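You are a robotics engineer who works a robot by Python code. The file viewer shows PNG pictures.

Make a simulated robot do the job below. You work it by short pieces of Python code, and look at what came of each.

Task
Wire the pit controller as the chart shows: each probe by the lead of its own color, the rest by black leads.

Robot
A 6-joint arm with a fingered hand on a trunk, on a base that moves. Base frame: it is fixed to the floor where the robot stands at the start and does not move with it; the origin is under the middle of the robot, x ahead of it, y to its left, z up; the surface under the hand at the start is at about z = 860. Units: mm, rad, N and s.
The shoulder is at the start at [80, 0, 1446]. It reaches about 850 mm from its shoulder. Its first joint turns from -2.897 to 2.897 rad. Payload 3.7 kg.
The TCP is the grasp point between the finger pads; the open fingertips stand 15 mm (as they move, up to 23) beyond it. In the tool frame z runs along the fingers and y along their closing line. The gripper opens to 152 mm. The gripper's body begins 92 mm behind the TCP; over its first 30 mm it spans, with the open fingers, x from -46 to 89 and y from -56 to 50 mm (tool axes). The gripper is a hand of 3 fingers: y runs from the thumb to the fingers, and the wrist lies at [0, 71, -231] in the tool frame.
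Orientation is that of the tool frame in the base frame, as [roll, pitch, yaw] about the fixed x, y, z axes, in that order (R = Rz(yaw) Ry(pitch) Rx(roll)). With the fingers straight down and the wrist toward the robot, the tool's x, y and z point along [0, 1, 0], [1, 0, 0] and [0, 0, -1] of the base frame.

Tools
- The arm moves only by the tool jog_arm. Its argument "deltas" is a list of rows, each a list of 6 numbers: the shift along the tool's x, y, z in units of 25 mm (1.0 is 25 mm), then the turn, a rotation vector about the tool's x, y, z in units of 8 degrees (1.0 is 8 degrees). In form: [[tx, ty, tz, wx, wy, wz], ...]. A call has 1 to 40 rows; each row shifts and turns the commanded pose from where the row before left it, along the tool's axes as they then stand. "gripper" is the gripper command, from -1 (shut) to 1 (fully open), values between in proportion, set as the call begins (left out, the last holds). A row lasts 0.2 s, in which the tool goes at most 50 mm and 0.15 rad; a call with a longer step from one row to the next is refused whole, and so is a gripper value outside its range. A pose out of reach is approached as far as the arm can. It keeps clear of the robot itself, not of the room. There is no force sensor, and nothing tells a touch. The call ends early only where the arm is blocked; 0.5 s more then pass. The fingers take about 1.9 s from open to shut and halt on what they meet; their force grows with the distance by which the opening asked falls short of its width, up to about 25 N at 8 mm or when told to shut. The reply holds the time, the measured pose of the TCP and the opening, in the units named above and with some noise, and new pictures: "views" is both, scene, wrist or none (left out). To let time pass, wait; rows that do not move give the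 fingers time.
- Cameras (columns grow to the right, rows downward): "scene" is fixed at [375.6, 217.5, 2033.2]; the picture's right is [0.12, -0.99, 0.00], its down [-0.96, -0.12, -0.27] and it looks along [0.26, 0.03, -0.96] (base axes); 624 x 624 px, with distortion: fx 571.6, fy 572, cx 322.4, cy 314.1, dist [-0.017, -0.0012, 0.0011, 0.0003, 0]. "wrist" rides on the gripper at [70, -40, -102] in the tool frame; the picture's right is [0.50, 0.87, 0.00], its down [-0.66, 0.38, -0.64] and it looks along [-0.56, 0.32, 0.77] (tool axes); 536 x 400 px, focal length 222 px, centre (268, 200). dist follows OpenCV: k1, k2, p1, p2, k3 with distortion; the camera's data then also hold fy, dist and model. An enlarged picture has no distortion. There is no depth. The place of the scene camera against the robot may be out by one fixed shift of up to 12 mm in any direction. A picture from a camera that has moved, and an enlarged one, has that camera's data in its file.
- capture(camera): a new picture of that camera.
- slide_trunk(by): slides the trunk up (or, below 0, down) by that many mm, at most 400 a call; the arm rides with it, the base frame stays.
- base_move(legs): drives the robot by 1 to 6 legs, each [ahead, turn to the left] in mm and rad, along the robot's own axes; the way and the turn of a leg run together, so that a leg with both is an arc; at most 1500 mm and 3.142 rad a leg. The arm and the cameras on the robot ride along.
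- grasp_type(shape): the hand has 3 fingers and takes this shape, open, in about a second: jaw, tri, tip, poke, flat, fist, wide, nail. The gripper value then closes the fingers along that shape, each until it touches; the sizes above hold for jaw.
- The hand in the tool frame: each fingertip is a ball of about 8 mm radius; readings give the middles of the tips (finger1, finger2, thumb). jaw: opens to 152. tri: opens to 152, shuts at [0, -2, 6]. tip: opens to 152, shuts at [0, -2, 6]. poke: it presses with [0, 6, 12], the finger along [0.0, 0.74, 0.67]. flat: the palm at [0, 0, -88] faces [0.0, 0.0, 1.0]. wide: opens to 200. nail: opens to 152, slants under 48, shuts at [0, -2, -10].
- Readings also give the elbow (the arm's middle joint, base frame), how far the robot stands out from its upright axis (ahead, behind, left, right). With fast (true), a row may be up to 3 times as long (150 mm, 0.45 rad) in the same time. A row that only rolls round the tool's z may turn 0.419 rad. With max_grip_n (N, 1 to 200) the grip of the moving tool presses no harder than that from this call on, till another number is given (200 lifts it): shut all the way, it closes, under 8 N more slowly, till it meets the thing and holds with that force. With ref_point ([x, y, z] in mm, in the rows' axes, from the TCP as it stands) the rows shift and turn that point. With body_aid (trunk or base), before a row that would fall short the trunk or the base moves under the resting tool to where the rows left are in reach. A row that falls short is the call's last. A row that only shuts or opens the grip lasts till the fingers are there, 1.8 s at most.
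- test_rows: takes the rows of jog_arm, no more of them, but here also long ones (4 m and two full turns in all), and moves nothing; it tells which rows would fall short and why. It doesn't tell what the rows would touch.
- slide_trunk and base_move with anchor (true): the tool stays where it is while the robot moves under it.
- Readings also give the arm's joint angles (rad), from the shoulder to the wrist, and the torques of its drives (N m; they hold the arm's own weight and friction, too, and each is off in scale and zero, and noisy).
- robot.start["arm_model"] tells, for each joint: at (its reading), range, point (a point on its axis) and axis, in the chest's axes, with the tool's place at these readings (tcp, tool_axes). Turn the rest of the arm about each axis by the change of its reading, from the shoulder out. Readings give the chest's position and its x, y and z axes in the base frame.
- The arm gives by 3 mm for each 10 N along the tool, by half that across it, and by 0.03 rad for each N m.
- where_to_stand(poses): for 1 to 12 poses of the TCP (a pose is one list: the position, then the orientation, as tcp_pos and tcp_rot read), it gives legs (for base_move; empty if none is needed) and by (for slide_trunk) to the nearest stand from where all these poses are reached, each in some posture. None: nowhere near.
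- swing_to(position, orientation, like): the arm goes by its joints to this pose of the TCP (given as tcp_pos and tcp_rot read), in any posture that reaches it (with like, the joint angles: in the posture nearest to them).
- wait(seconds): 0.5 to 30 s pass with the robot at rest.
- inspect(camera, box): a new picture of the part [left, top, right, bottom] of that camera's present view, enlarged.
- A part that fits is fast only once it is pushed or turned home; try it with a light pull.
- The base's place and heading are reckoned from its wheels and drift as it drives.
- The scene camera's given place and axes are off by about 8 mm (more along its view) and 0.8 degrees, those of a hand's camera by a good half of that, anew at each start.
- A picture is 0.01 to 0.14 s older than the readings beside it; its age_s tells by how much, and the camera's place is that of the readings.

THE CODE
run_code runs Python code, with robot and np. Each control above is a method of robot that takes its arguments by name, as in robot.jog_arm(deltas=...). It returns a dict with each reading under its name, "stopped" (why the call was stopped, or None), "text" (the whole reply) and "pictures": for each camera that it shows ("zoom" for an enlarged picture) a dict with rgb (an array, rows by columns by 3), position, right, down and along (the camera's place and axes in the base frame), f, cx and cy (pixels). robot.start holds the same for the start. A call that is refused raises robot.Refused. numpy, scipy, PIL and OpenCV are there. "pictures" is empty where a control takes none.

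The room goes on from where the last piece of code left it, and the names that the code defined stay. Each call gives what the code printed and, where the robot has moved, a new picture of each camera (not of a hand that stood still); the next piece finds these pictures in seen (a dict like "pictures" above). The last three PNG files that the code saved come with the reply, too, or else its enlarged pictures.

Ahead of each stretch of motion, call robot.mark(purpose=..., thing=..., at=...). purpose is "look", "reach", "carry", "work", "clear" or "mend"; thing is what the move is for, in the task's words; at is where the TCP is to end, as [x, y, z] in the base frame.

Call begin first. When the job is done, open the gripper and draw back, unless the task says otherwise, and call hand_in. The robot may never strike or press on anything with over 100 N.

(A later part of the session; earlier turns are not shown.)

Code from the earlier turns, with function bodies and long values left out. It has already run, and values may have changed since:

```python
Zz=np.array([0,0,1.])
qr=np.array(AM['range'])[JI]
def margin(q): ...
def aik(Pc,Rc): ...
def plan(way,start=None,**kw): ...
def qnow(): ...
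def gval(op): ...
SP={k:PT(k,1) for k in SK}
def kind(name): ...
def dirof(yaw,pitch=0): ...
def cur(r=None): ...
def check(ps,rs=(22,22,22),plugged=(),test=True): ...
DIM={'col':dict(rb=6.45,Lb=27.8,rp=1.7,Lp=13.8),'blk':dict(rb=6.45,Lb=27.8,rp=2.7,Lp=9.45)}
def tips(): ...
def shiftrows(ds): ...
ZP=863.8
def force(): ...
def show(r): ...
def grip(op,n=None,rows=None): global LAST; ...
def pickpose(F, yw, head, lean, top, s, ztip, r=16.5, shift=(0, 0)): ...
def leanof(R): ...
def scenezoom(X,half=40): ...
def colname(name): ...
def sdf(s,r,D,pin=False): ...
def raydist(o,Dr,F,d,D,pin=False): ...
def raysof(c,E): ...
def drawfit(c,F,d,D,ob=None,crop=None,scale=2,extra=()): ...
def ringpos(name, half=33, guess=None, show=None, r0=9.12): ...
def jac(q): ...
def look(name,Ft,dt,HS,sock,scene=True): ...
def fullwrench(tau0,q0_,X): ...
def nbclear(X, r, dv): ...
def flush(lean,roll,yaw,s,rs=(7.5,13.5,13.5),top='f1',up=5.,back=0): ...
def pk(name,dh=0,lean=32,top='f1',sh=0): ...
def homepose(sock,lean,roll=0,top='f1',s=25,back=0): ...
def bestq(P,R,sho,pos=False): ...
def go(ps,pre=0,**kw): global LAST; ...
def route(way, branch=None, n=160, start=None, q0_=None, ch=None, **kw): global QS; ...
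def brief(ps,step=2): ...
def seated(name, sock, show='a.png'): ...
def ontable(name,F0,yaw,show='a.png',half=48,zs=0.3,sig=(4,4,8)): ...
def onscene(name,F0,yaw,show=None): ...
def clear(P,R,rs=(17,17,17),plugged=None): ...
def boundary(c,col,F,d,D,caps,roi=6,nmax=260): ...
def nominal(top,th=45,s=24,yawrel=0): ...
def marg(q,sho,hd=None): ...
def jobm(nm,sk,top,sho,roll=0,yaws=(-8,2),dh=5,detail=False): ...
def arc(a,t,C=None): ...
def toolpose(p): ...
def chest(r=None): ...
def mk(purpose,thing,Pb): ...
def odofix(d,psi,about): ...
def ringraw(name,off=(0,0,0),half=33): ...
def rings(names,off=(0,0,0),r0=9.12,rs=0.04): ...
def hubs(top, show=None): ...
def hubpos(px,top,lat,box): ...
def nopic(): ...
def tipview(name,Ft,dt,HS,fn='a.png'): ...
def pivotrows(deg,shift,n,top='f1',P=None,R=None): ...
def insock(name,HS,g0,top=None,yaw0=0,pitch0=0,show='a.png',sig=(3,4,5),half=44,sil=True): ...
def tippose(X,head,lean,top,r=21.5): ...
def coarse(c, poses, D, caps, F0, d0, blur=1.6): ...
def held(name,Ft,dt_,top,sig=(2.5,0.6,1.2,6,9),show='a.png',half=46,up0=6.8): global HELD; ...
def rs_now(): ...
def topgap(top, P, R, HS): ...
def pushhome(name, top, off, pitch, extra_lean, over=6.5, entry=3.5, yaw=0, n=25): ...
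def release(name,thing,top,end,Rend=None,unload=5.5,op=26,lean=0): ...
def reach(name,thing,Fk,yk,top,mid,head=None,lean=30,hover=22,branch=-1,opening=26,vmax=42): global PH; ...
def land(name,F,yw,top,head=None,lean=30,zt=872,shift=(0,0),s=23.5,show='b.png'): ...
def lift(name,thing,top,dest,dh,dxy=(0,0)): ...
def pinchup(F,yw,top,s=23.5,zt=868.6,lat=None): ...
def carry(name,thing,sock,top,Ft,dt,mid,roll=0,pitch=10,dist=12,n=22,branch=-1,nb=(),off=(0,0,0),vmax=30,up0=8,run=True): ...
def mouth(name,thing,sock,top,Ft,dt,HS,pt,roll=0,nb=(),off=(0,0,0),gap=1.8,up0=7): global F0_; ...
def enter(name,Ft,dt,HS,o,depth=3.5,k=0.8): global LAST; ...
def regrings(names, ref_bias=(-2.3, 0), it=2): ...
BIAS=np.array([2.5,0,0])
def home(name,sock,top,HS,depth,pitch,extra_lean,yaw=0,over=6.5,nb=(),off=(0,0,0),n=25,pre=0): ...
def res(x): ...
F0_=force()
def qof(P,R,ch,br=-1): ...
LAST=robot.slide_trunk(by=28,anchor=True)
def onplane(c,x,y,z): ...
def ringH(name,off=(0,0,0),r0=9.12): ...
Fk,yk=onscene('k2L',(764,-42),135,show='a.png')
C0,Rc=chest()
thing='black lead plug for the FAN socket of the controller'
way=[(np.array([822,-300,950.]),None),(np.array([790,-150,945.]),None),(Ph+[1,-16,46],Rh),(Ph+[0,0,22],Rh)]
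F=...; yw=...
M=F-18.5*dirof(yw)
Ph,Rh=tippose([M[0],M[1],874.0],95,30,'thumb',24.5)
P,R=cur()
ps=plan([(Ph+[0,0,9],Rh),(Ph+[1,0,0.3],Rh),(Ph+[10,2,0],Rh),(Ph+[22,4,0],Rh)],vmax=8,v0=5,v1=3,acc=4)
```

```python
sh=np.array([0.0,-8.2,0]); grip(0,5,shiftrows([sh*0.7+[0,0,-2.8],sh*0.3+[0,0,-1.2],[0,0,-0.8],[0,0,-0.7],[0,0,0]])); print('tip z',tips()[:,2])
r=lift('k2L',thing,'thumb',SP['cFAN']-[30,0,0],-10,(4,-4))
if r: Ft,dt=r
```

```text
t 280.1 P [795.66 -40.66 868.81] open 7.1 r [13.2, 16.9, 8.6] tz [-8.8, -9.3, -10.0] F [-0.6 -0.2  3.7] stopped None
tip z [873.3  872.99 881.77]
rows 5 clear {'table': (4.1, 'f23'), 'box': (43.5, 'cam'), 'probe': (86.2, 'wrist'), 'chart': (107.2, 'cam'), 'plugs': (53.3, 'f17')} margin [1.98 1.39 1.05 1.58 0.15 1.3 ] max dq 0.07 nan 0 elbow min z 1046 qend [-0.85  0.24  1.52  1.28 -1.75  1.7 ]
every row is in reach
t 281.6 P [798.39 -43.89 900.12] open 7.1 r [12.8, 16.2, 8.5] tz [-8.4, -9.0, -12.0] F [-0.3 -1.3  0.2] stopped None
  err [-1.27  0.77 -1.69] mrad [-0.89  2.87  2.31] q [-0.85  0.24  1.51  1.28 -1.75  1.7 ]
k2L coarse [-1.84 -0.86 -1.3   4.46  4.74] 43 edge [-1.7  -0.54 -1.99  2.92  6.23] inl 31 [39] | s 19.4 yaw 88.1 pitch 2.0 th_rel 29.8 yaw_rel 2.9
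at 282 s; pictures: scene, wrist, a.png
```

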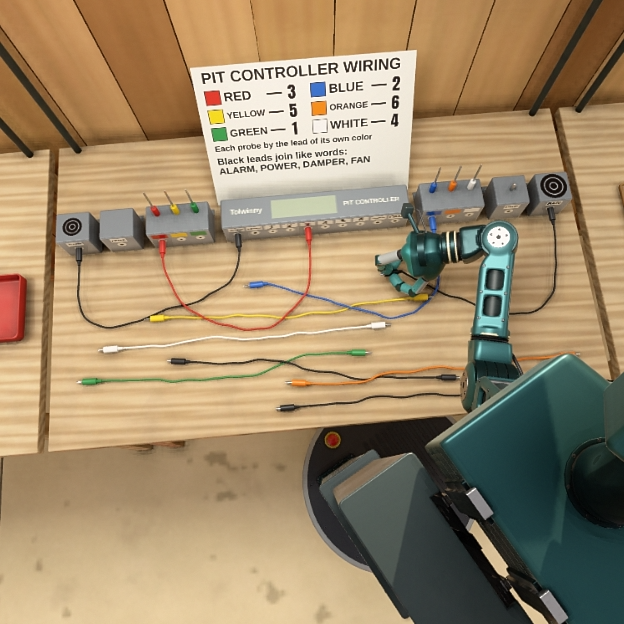

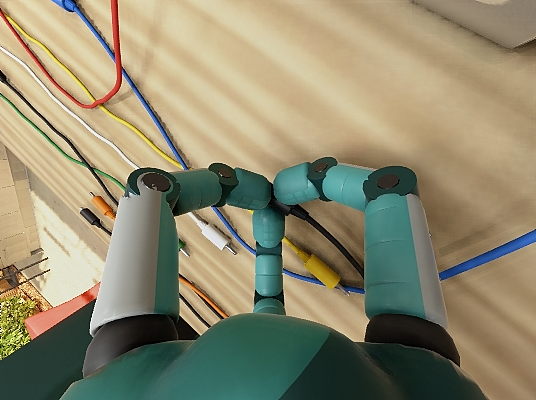

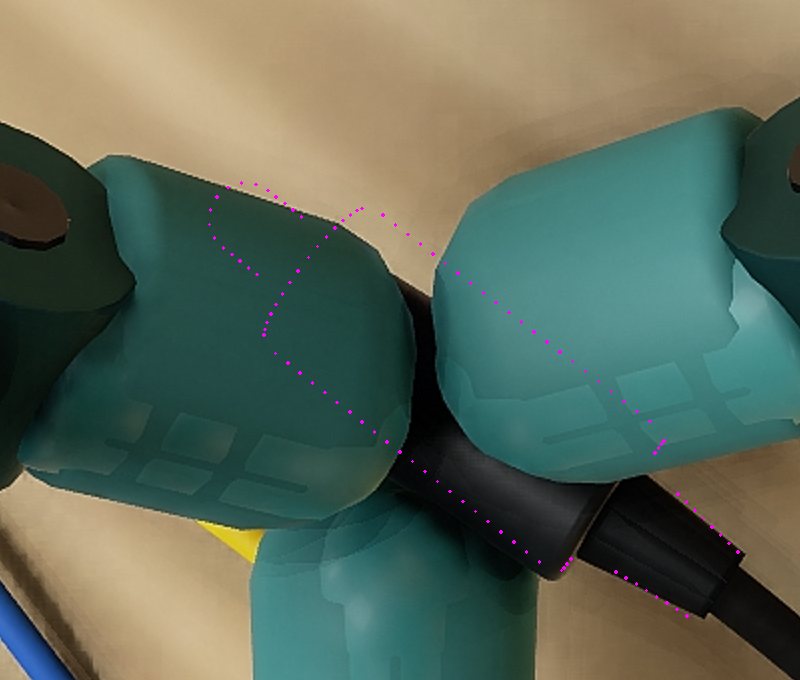

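```python
print(LAST['fingertips'])
Ft2,dt2=held('k2L',*nominal('thumb',34,18,0),'thumb',up0=9,sig=(4,2,2,10,12))
P,R=cur(); F_=P+R@Ft2; d_=R@dt2; up=np.cross(d_,np.cross(Zz,d_)); print([np.round([(t-F_)@d_,(t-F_)@np.cross(Zz,d_),(t-F_)@up],1).tolist() for t in tips()])
cs=scenezoom(P+[0,-5,-5],45); drawfit(cs,F_+[6,-3,0],d_,DIM['blk']).save('b.png')
```

```text
[[11.2, 6.2, -8.4], [-14.4, 7.5, -9.0], [0.5, -8.5, -12.0]]
k2L coarse [ 3.37 -0.14 -1.57  4.84  1.21] 44 edge [ 3.57  0.75 -2.93  3.95  3.02] inl 28 [35] | s 19.7 yaw 89.1 pitch 0.8 th_rel 31.0 yaw_rel 3.9
[[-19.9, -14.1, 12.1], [-19.6, 11.5, 11.8], [-8.4, -4.1, 22.7]]
at 282 s; pictures: a.png, b.png
```

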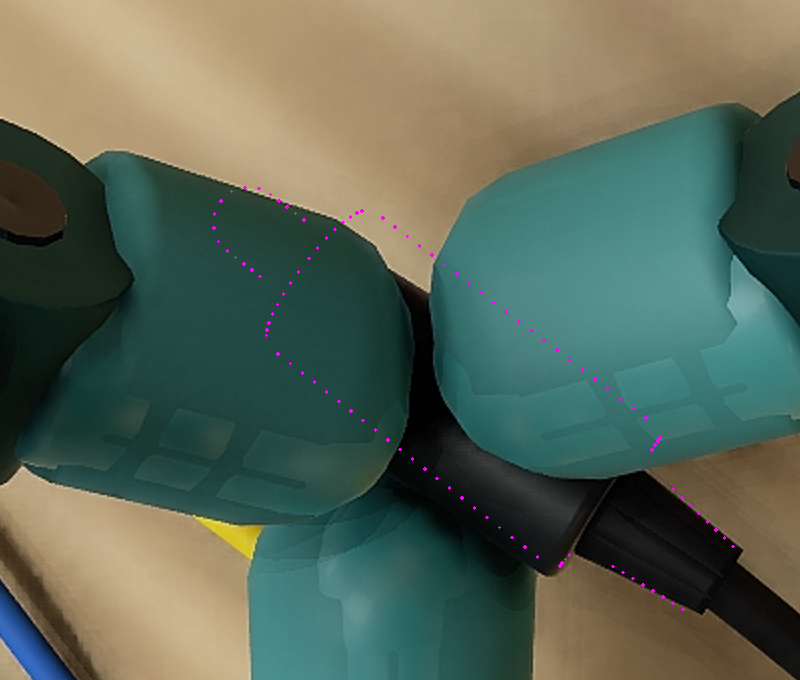

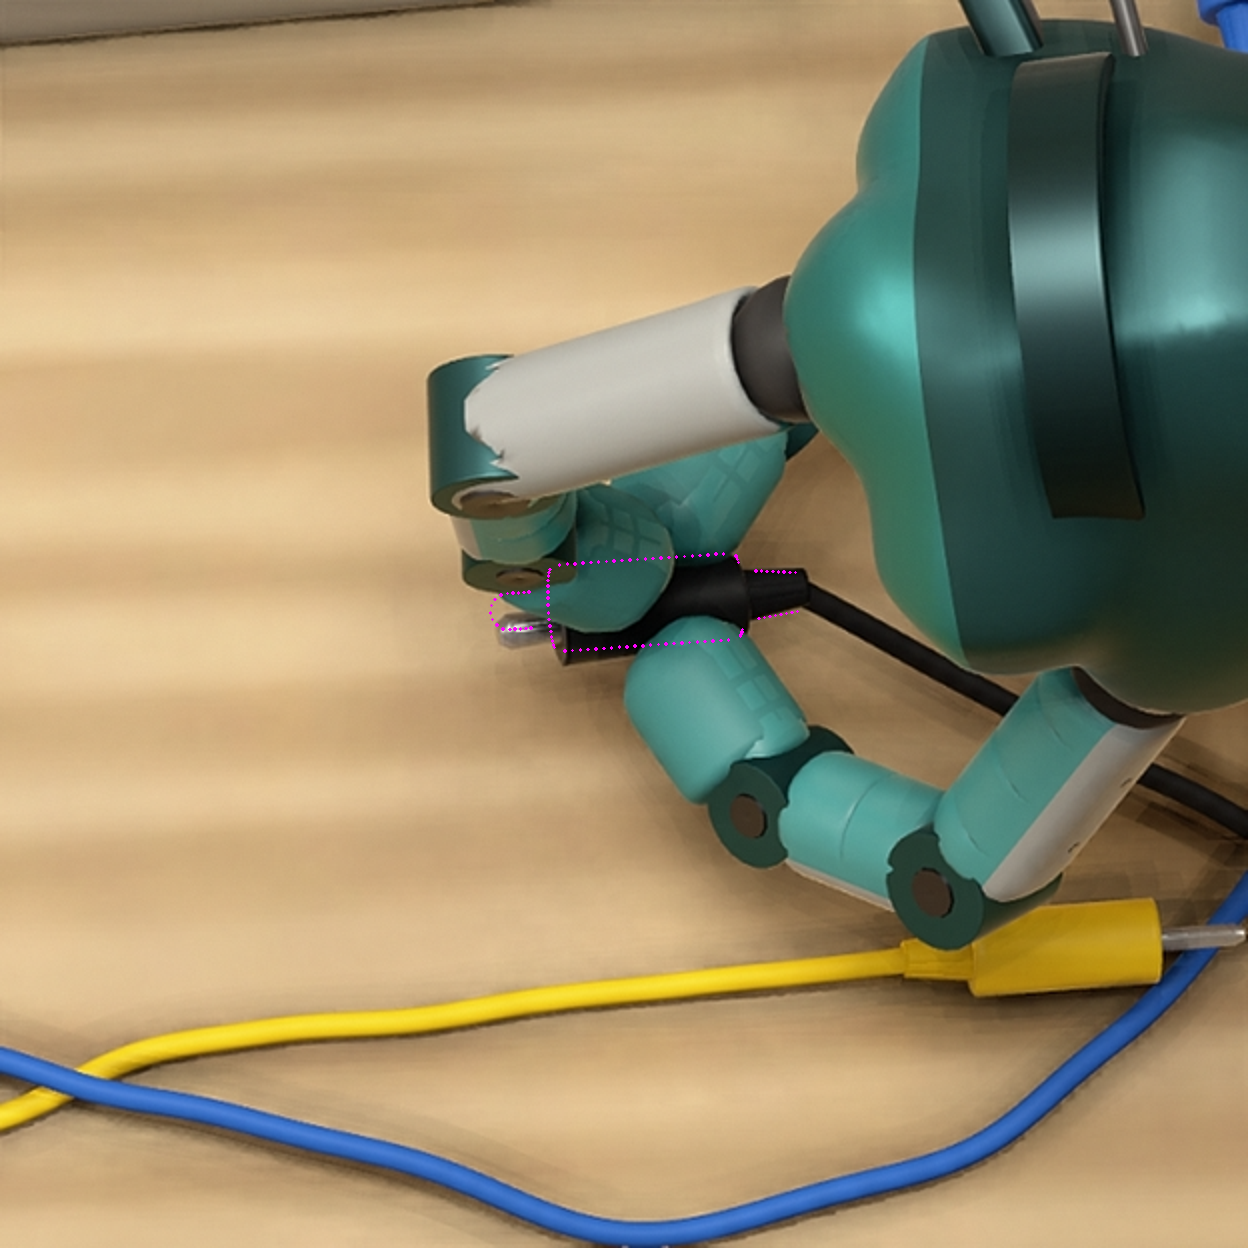

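```python
P,R=cur(); pc=np.mean(tips()[:2],0); print(F_,pc)
Pd,Rd=tippose([815,-44,875.0],88,30,'thumb',14)
ps=plan([(Pd+[-3,-2,12],Rd),(Pd,Rd)],vmax=12,v0=5,v1=3,acc=4); brief(ps,1)
if check(ps,rs_now()):
    mk('mend',thing,Pd); go(ps); print(tips())
    grip(26,200,shiftrows([[0,0,0],[0,-1,-0.5],[0,-1.5,-1.0],[0,0,0]]))
    F1,yw1=ontable('k2L',np.array([815,-25,ZP]),93,sig=(5,5,12))
    T=tips(); d=dirof(yw1); print('tips',[np.round([(t-F1)@d,(t-F1)@np.cross(Zz,d),t[2]],1).tolist() for t in T])
```

```text
[794.87 -34.21 892.25] [795.9  -54.12 903.91]
[(798, -44, 900, 32), (803, -41, 897, 31), (808, -38, 890, 30), (813, -35, 881, 30), (815, -34, 874, 30), (815, -33, 870, 30)]
rows 5 clear {'table': (5.8, 'f23'), 'box': (34.5, 'f17'), 'probe': (87.4, 'wrist'), 'chart': (89.8, 'cam'), 'plugs': (53.6, 'f19')} margin [1.96 1.39 1.05 1.59 0.26 1.3 ] max dq 0.06 nan 0 elbow min z 1045 qend [-0.9   0.31  1.31  1.23 -1.71  1.58]
every row is in reach
t 283.0 P [815.9  -34.21 869.51] open 7.0 r [12.8, 16.2, 8.2] tz [-8.4, -9.0, -10.5] F [ 0.2 -0.7  0. ] stopped None
  err [ 0.52 -1.17 -0.5 ] mrad [-2.31 -0.79 -1.13] q [-0.9   0.31  1.31  1.22 -1.71  1.58]
[[826.74 -44.17 873.71]
 [801.11 -44.67 873.57]
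 [816.36 -32.34 882.7 ]]
t 284.5 P [815.56 -38.25 867.35] open 25.1 r [20.6, 21.9, 20.9] tz [-10.2, -10.4, -9.6] F [-0.1  0.7 -0.1] stopped None
k2L sil [812.02 -26.43  95.88 863.35] [287] [147] edge [811.95 -26.83  96.2  863.16] 48 47
tips [[-28.8, -17.3, 870.7], [-23.3, 18.7, 871.0], [1.5, -4.3, 886.1]]
at 285 s; pictures: scene, wrist, a.png
```

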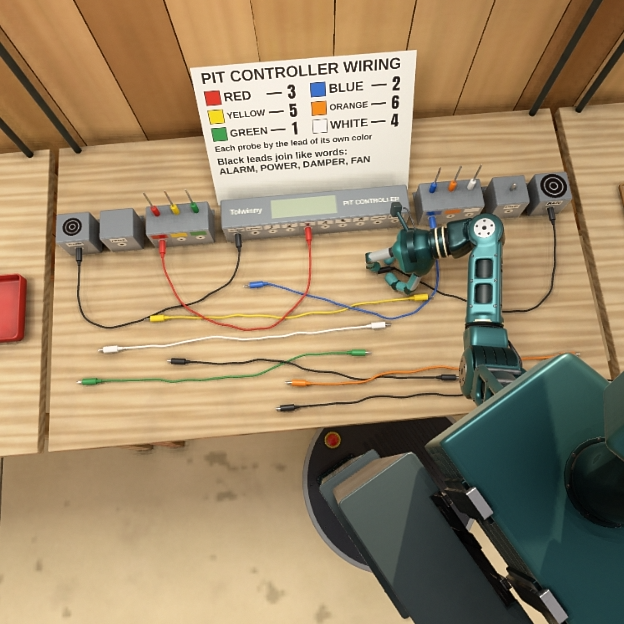

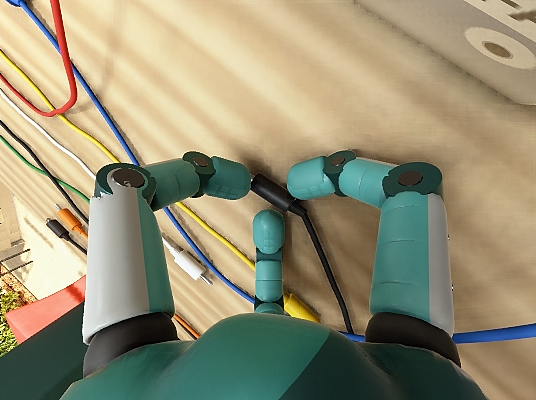

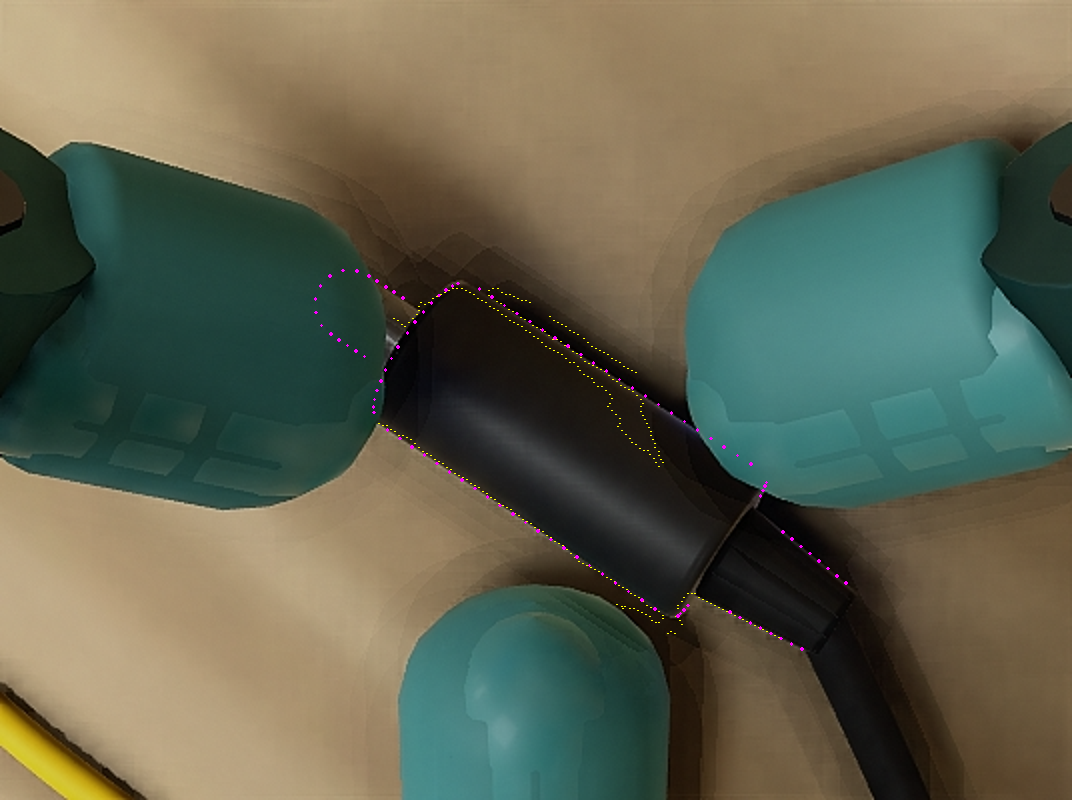

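```python
Ph,Rh=pickpose(F1,yw1,yw1-0.5,30,'thumb',23.7,870.8)
ps=plan([(Ph,Rh)],vmax=6,wmax=0.08,v0=3,v1=3,acc=4)
if check(ps,(21,)*3):
    go(ps); F1,yw1=ontable('k2L',F1,yw1,show=None,sig=(2,2,4))
    pinchup(F1,yw1,'thumb',s=23.7,zt=868.4)
    if tips()[:2,2].mean()<871.8:
        r=lift('k2L',thing,'thumb',SP['cFAN']-[30,0,0],-10,(0,-4))
        if r: Ft,dt=r
```

```text
rows 3 clear {'table': (1.9, 'f23'), 'box': (26.7, 'f17'), 'probe': (65.9, 'wrist'), 'chart': (89.7, 'cam'), 'plugs': (45.6, 'f18')} margin [1.96 1.47 1.15 1.64 0.19 1.43] max dq 0.05 nan 0 elbow min z 1054 qend [-0.9   0.39  1.19  1.21 -1.82  1.48]
every row is in reach
t 285.4 P [813.54 -36.85 868.05] open 25.1 r [20.6, 21.9, 20.9] tz [-10.2, -10.4, -9.6] F [-0.3 -1.2  0.4] stopped None
  err [0.22 1.56 0.24] mrad [-1.19  6.37 -1.99] q [-0.9   0.39  1.18  1.21 -1.81  1.49]
k2L sil [811.92 -26.39  95.63 863.84] [304] [152] edge [811.85 -26.66  96.22 863.91] 59 57
shift [ 0.61 -1.31 -0.  ] sink 3.109935955613878
t 286.7 P [814.61 -38.58 865.56] open 11.8 r [14.8, 15.6, 12.6] tz [-9.3, -8.6, -12.5] F [-0.3 -0.4  1.4] stopped None
tip z [869.63 868.99 882.69]
rows 5 clear {'table': (1.5, 'f13'), 'box': (28.3, 'f17'), 'probe': (63.9, 'wrist'), 'chart': (87.8, 'cam'), 'plugs': (47.8, 'f17')} margin [1.96 1.45 1.13 1.59 0.17 1.31] max dq 0.09 nan 0 elbow min z 1052 qend [-0.86  0.3   1.43  1.27 -1.73  1.69]
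every row is in reach
t 288.2 P [814.09 -42.7  899.46] open 11.0 r [15.4, 15.1, 10.9] tz [-9.9, -9.7, -11.9] F [ 0.8 -0.7  0. ] stopped None
  err [-0.52 -0.12  0.89] mrad [ 2.02 -5.68  3.02] q [-0.86  0.29  1.43  1.27 -1.74  1.68]
k2L coarse [ 1.77  0.18  1.39 -1.05  4.64] 65 edge [2.12 0.54 1.24 0.22 2.52] inl 50 [53] | s 25.1 yaw 86.0 pitch -1.6 th_rel 33.5 yaw_rel 0.2
at 288 s; pictures: scene, wrist, a.png
```

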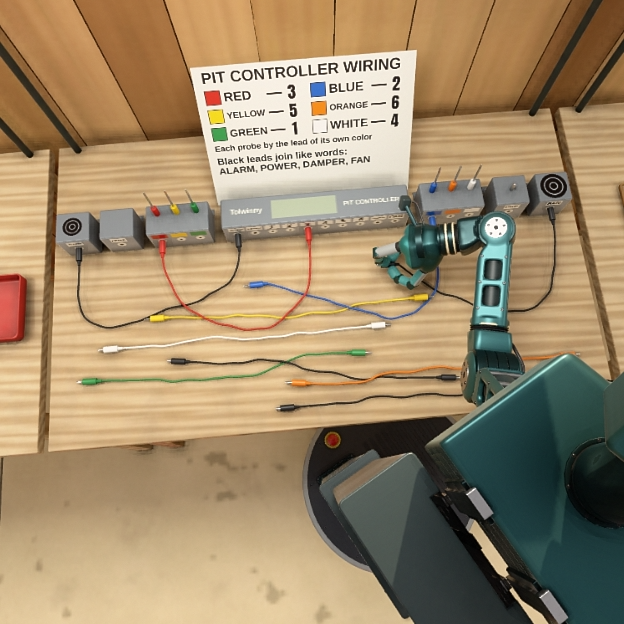

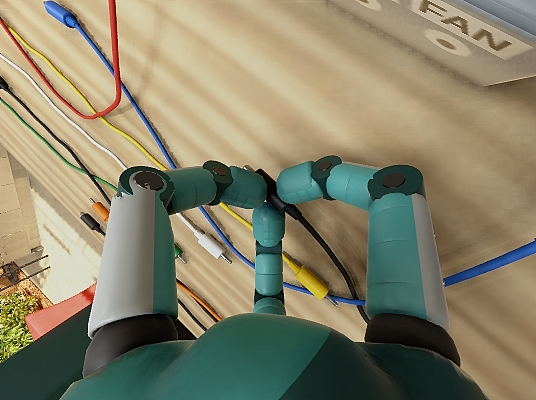

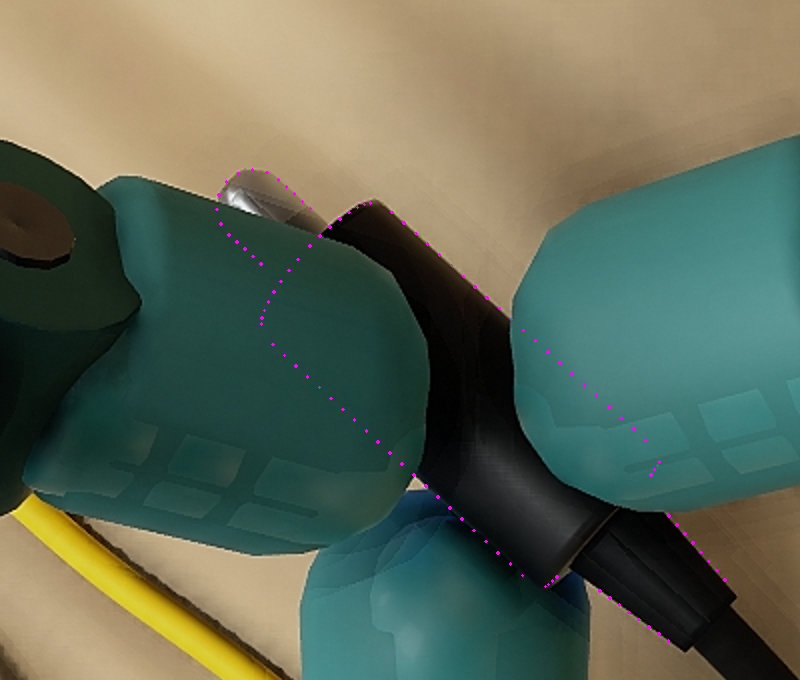

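```python
r=carry('k2L',thing,'cFAN','thumb',Ft,dt,[([818,-60,908],None)],pitch=12,n=18,branch=1,nb=('cDAMPER',),up0=7,run=False)
print(np.round(QS[::16],2))
```

```text
pre [875.85 -74.5  892.45] 45.5
[(814, -43, 899, 32), (814, -45, 901, 34), (815, -49, 903, 40), (816, -56, 907, 46), (820, -62, 908, 50), (841, -65, 899, 47), (876, -74, 892, 46)]
rows 18 clear {'table': (22.0, 'f13'), 'box': (12.2, 'thumb4'), 'probe': (81.0, 'cam'), 'chart': (92.1, 'cam'), 'plugs': (36.8, 'f14')} margin [1.46 0.86 0.68 0.86 0.27 1.32] max dq 0.23 nan 0 elbow min z 1025 qend [-1.34 -0.11  1.74  2.    0.31  1.14]
every row is in reach
[[-0.86  0.29  1.43  1.27 -1.74  1.68]
 [-0.83 -0.04  1.77  1.33 -1.25  1.66]
 [-0.91 -0.2   1.86  1.4  -0.85  1.63]
 [-1.03 -0.27  1.88  1.46 -0.51  1.59]
 [-1.16 -0.3   1.88  1.53 -0.24  1.54]
 [-1.26 -0.3   1.87  1.61 -0.02  1.48]
 [-1.34 -0.28  1.86  1.68  0.14  1.42]
 [-1.39 -0.25  1.85  1.76  0.25  1.36]
 [-1.4  -0.22  1.83  1.84  0.32  1.29]
 [-1.4  -0.18  1.81  1.92  0.35  1.22]]
at 288 s; pictures: scene, wrist
```

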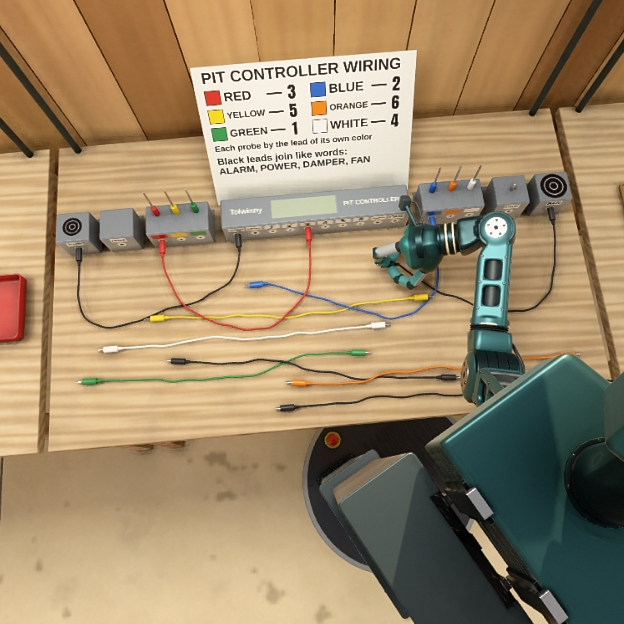

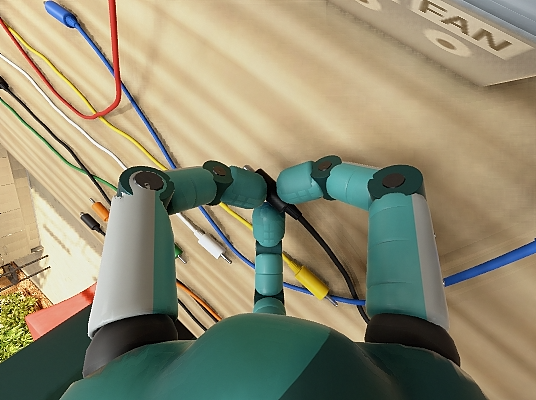

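```python
r=carry('k2L',thing,'cFAN','thumb',Ft,dt,[([818,-60,908],None)],pitch=16,n=18,branch=1,nb=('cDAMPER',),up0=6)
if r: Ft,dt,HS=r
```

```text
pre [876.26 -74.5  890.04] 49.5
[(814, -43, 899, 32), (814, -45, 901, 34), (815, -49, 903, 41), (816, -56, 907, 47), (820, -62, 908, 50), (842, -65, 897, 50), (876, -74, 890, 50)]
rows 18 clear {'table': (18.0, 'f13'), 'box': (14.2, 'thumb3'), 'probe': (80.5, 'cam'), 'chart': (92.1, 'cam'), 'plugs': (37.1, 'f14')} margin [1.46 0.86 0.68 1.3  0.27 1.32] max dq 0.22 nan 0 elbow min z 1025 qend [-1.35 -0.13  1.68  1.55  0.29  1.59]
every row is in reach
t 292.3 P [877.38 -74.35 890.15] open 7.8 r [14.6, 14.3, 8.6] tz [-9.6, -11.1, -12.7] F [ 3.9 -0.7 -1.9] stopped None
  err [1.11 0.15 0.11] mrad [ 3.33 -0.44  2.34] q [-1.34 -0.13  1.68  1.54  0.28  1.61]
k2L coarse [  1.42   0.65  -0.12  -1.41 -14.65] 63 edge [  1.64   0.53   0.44  -0.7  -15.86] inl 56 [57] | s 27.9 yaw -0.5 pitch 0.2 th_rel 49.3 yaw_rel -0.5
r [14.6 14.3  8.6]
rings [('cFAN', 95)] off [0.57 3.29 0.96 0.  ] sd [0.52 0.45 0.54 8.  ] radii [9.12]
tip-hole [-11.09  -3.55 -11.51]
top gap at flush by pitch [(0, 49.3, -3.1), (6, 55.3, 0.9), (12, 61.3, 4.8), (18, 67.3, 8.5)]
at 292 s; pictures: scene, wrist, a.png
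```

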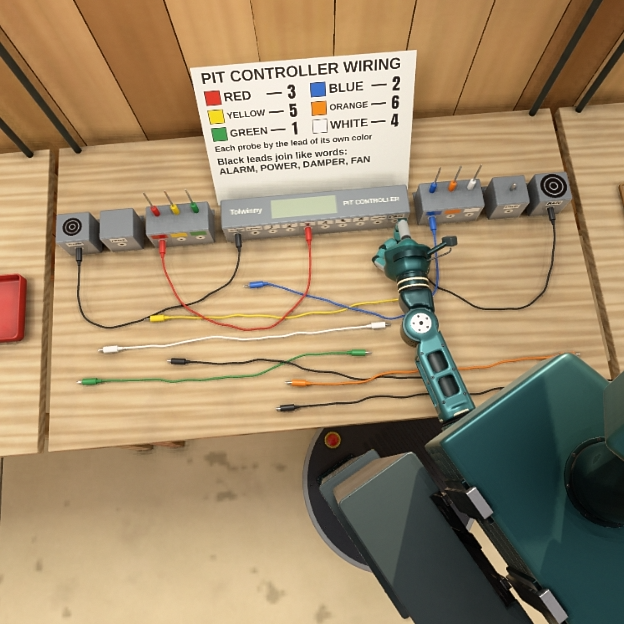

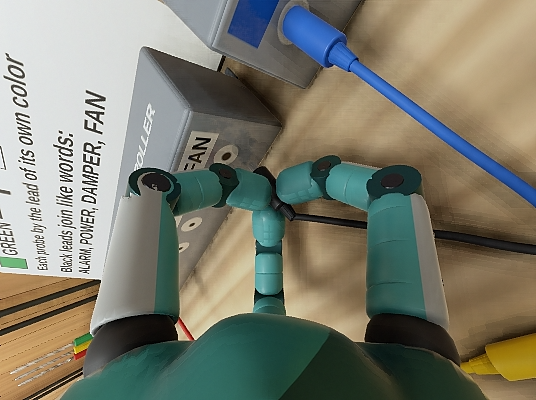

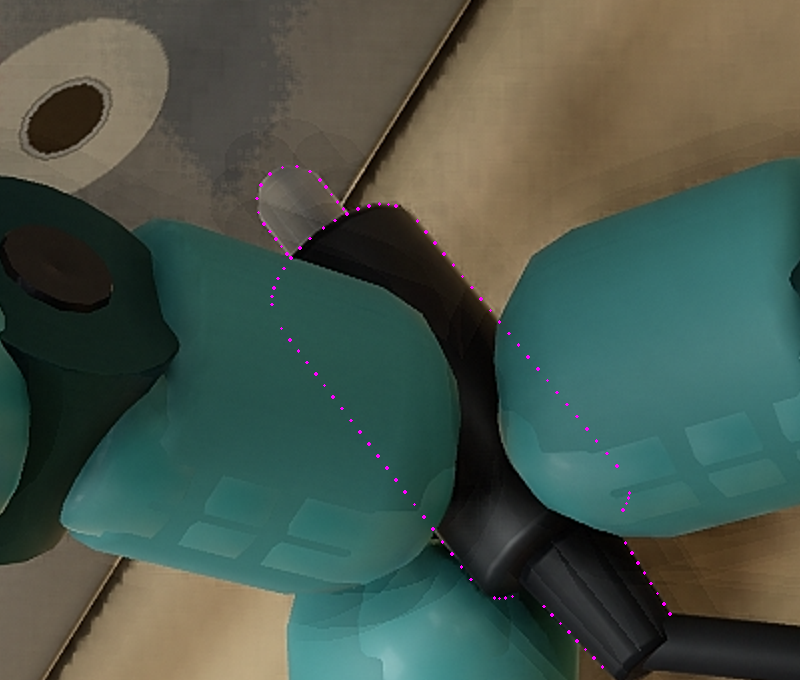

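```python
r=mouth('k2L',thing,'cFAN','thumb',Ft,dt,HS,7,nb=('cDAMPER',),off=(0,3,1),up0=5.6)
if r: Ft,dt,HS,o=r
```

```text
rows 5 clear {'table': (18.3, 'f13'), 'box': (9.4, 'thumb3'), 'probe': (88.2, 'thumb3'), 'chart': (99.6, 'thumb3'), 'plugs': (32.7, 'f15')} margin [1.5  1.02 0.89 1.31 0.61 0.83] max dq 0.2 nan 0 elbow min z 1025 qend [-1.35 -0.11  1.6   0.96  0.34  2.17]
every row is in reach
t 293.8 P [884.51 -70.81 897.14] open 8.1 r [14.6, 14.3, 8.6] tz [-9.6, -11.1, -12.7] F [ 0.9 -0.2 -0.7] stopped None
  err [-1.92  0.2  -1.28] mrad [-0.26  2.38 -0.34] q [-1.35 -0.12  1.6   0.97  0.35  2.17]
k2L coarse [-0.1   0.47  1.43  0.75 -2.74] 62 edge [ 0.12  0.88  0.97 -0.11 -1.48] inl 57 [57] | s 28.2 yaw -0.1 pitch 5.4 th_rel 50.8 yaw_rel -0.6
rings [('cFAN', 89)] off [-1.05  2.88  0.2   0.  ] sd [0.56 0.46 0.58 8.  ] radii [9.12]
tip-hole [-1.95  0.87 -1.03] across the view 0.17 top gap now 12.9
at 294 s; pictures: scene, wrist, a.png
```

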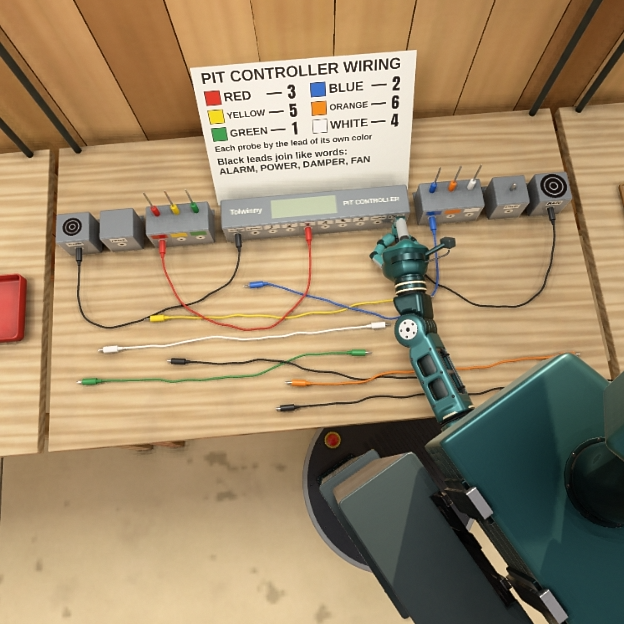

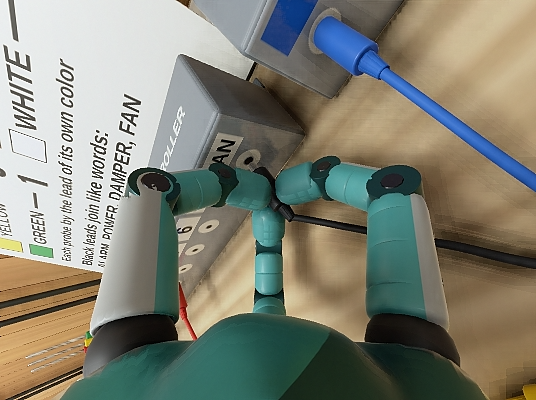

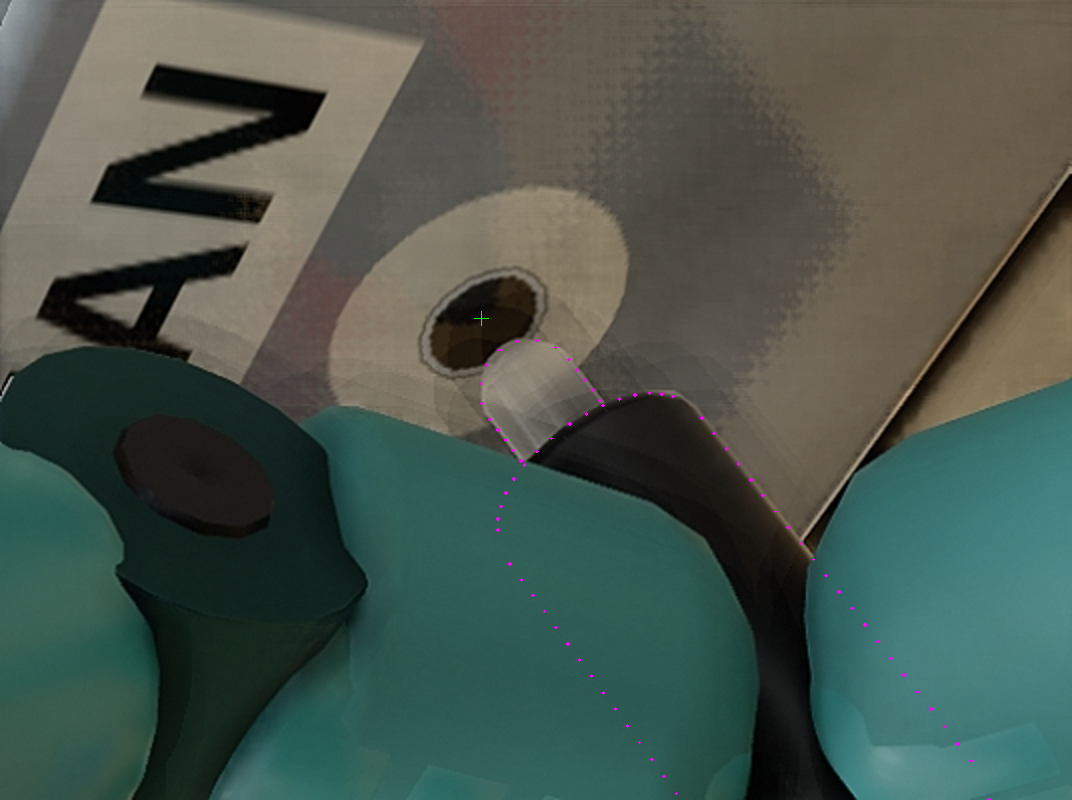

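```python
enter('k2L',Ft,dt,HS,o,depth=4.0,k=0.6)
```

```text
moved [4.45 0.83 0.52] dF [-2.5   1.19  0.09] tip-hole [ 2.5   1.67 -0.54]
at 295 s; pictures: scene, wrist, a.png
```

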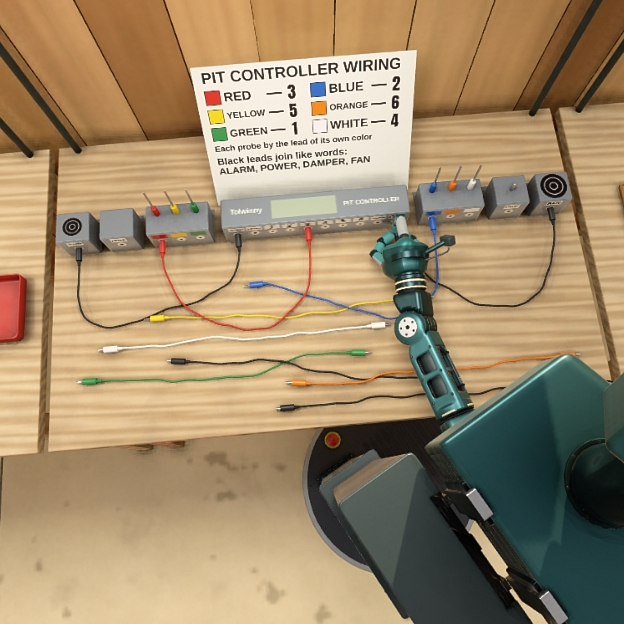

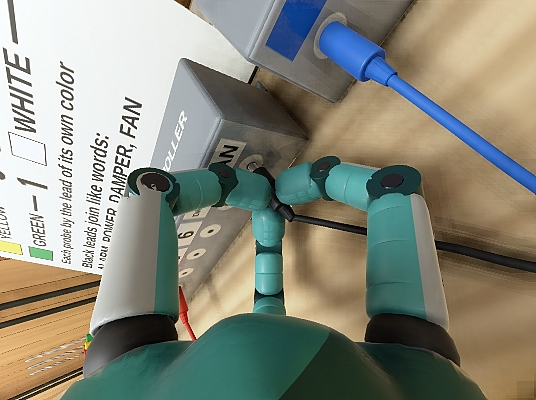

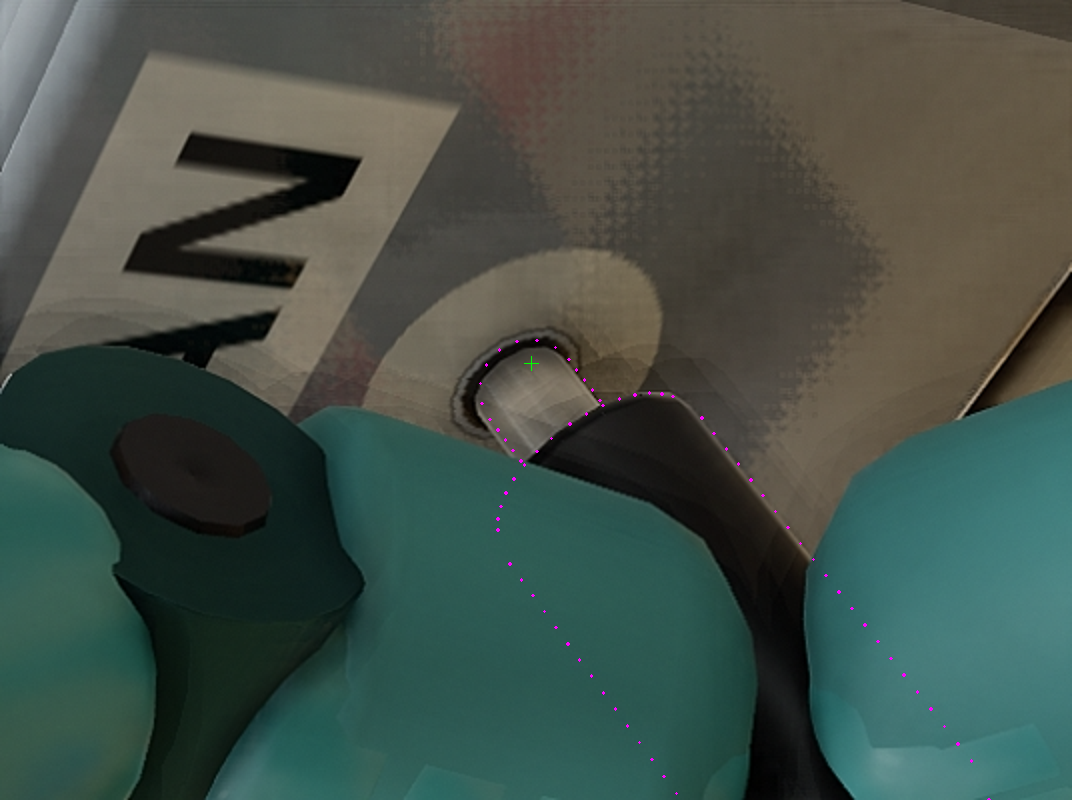

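```python
def holeH(sock,HS):
    # the hole as the hand camera sees it now, also with most of its ring covered
    o=ringraw(sock,HS-SP[sock])
    if o is None or o['inl']<35: print('ring not seen'); return HS
    w=o['X']-o['c']['position']; w/=np.linalg.norm(w); H=o['c']['position']+w*((HS+[1.5,0,0]-o['c']['position'])@w); print('ring inl',o['inl'],'r',round(o['rr'],2),'moved',H-HS); return H
def home(name,sock,top,HS,depth,pitch,extra_lean,yaw=0,over=5.5,n=22,pre=0,half=32):
    Lp=DIM[kind(name)]['Lp']; P,R=cur(); ps=[(P,R)]+([(P+[pre,0,0.1*pre],R)] if pre else []); depth+=pre
    arm=Lp-depth+24; rise=arm*np.sin(np.radians(pitch)); side=arm*np.sin(np.radians(yaw))
    k=max(2,int(np.ceil(max(abs(extra_lean)/3.5,rise/2.2))))
    ps+=pivotrows(extra_lean,[1.0,side,rise],k,top,*ps[-1])[1:]; Pe,Re=ps[-1]; rest=Lp-depth-1+over; m=int(np.ceil(rest/3.3)); ps+=[(Pe+[rest*(i+1)/m,0,0],Re) for i in range(m)]
    print('lean',leanof(Re),'top gap at flush',topgap(top,Pe+[rest-over,0,0],Re,HS),'clear at flush',clear(Pe+[rest-over,0,0],Re,rs_now()))
    if check(ps,rs_now()): go(ps,max_grip_n=n)
    print('dF',force()-F0_); global HN; HN=holeH(sock,HS); return insock(name,HN,0.8,top,half=half)
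x=home('k2L','cFAN','thumb',HS,2.0,3,3,over=4.8,n=20)
```

```text
lean 59.2 top gap at flush 3.1 clear at flush {'table': (24.4, 'f13'), 'box': (1.3, 'thumb3'), 'probe': (80.2, 'f13'), 'chart': (91.4, 'thumb3'), 'plugs': (27.6, 'f16')}
rows 6 clear {'table': (23.3, 'f13'), 'box': (-3.5, 'thumb3'), 'probe': (76.2, 'f13'), 'chart': (86.6, 'thumb3'), 'plugs': (24.6, 'f17')} margin [1.51 1.05 0.98 1.89 0.56 0.63] max dq 0.1 nan 0 elbow min z 1025 qend [-1.34 -0.07  1.52  0.77  0.4   2.37]
every row is in reach
t 296.6 P [898.35 -71.54 899.13] open 9.3 r [14.4, 14.3, 7.4] tz [-10.8, -11.1, -12.1] F [-10.5  -0.6  -0.8] stopped None
  err [-2.65 -1.55 -0.76] mrad [-9.31  2.56  0.1 ] q [-1.34 -0.08  1.52  0.76  0.39  2.37]
dF [-11.46  -0.42  -0.06]
ring inl 52 r 9.15 moved [1.4  0.38 0.2 ]
k2L gap 1.0 yaw 1.6 pitch 0.8 sd [0.28 0.67 0.89] 40 [44] tips [[-27.5, -12.9, 1.6], [-26.8, 12.0, 2.1], [-20.5, -0.1, 14.7]]
at 297 s; pictures: scene, wrist, a.png
```

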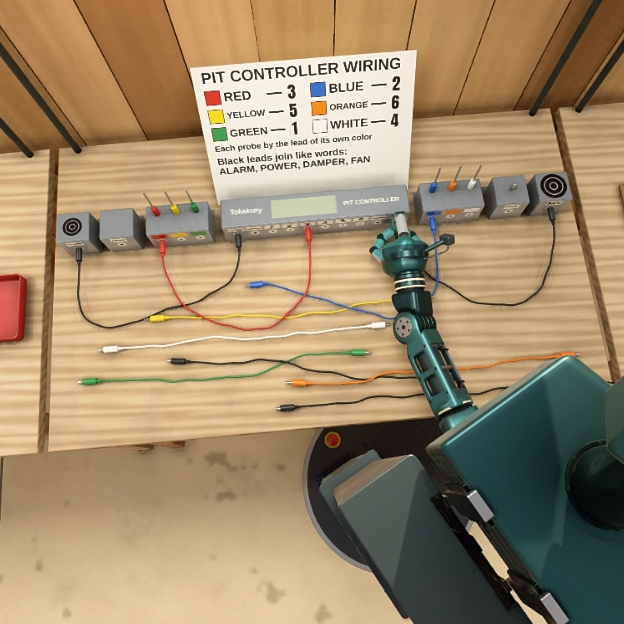

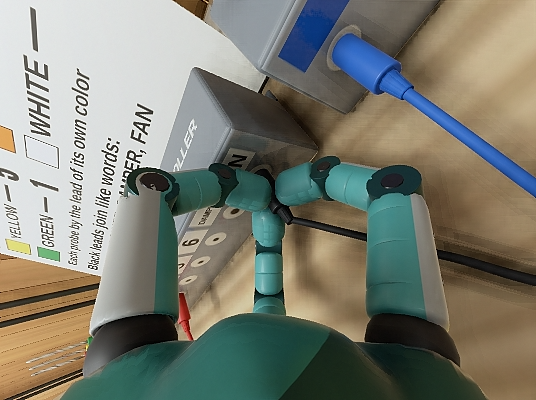

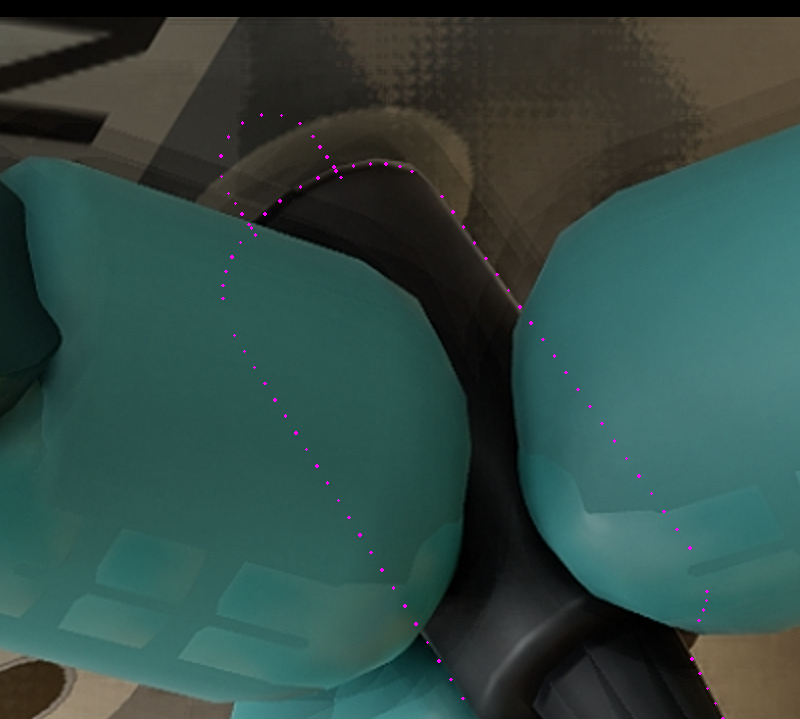

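```python
def press(name,sock,top,d=2.2,g0=0.8,side=(0,0),half=32):
    global LAST,HN
    LAST=robot.jog_arm(deltas=shiftrows([[d,*side]])); show(LAST); print('dF',force()-F0_); HN=holeH(sock,HN-[1.0,0,0]); return insock(name,HN,g0,top,half=half)
x=press('k2L','cFAN','thumb')
```

```text
t 297.3 P [898.86 -71.44 899.14] open 9.5 r [14.4, 14.3, 7.4] tz [-10.8, -11.1, -12.1] F [-11.8  -0.7  -1.2] stopped None
dF [-12.73  -0.5   -0.46]
ring inl 53 r 9.15 moved [ 0.95  0.33 -0.24]
k2L gap 0.5 yaw 1.7 pitch 0.8 sd [0.28 0.66 0.88] 42 [45] tips [[-27.4, -13.1, 1.7], [-26.7, 11.8, 2.2], [-20.4, -0.3, 14.8]]
at 297 s; pictures: scene, wrist, a.png
```

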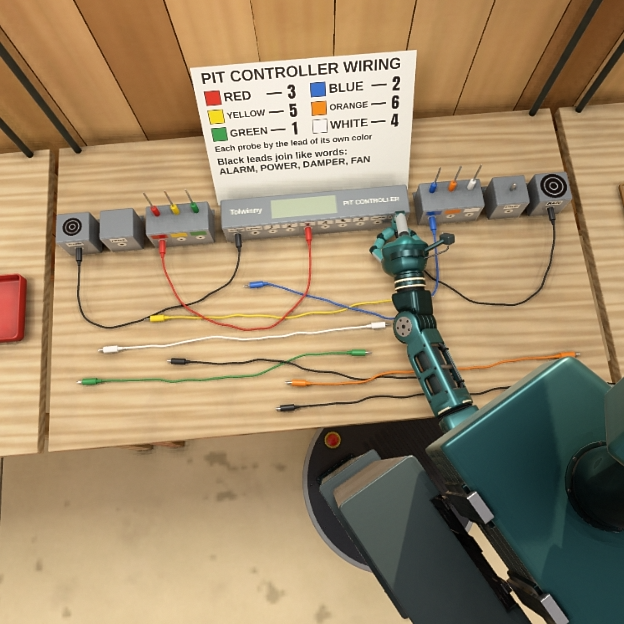

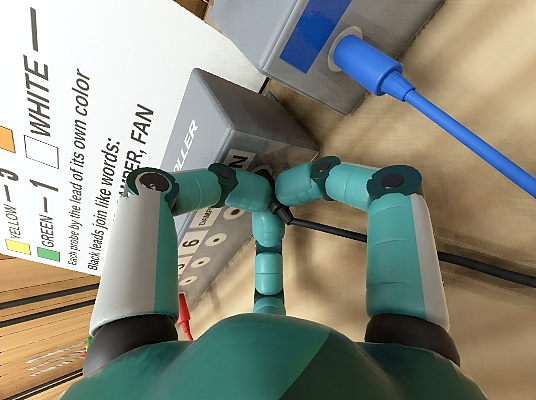

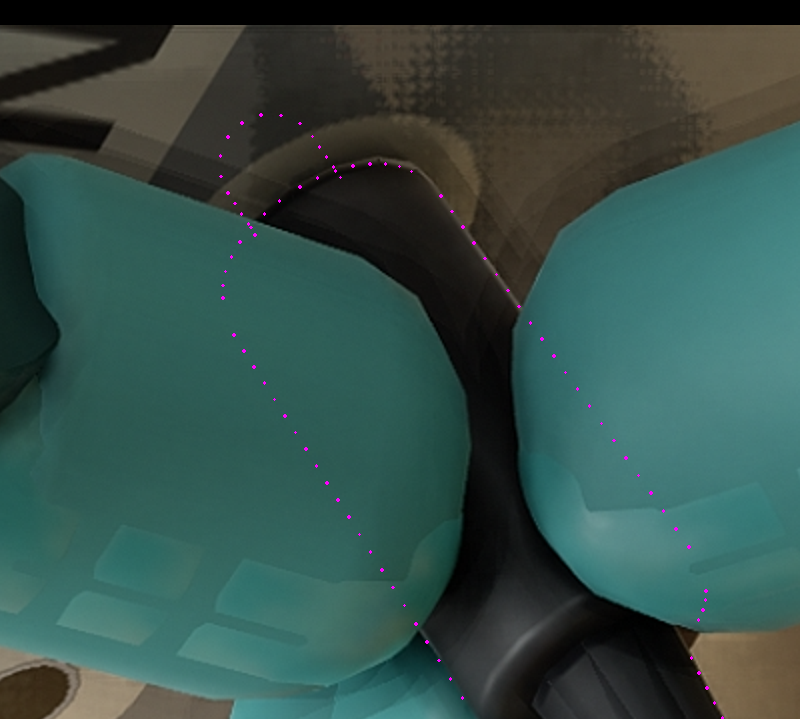

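```python
x=press('k2L','cFAN','thumb',d=2.6,g0=0.3)
```

```text
t 298.0 P [899.51 -71.9  898.89] open 10.3 r [13.7, 14.3, 7.4] tz [-11.2, -11.1, -12.1] F [-15.5  -2.3  -0.6] stopped None
dF [-16.47  -2.07   0.16]
ring inl 53 r 9.16 moved [ 1.06 -0.3  -0.61]
k2L gap 0.0 yaw -0.0 pitch 2.0 sd [0.26 0.72 0.96] 40 [44] tips [[-27.1, -13.4, 2.9], [-26.9, 10.8, 3.0], [-20.0, -1.1, 15.5]]
at 298 s; pictures: scene, wrist, a.png
```

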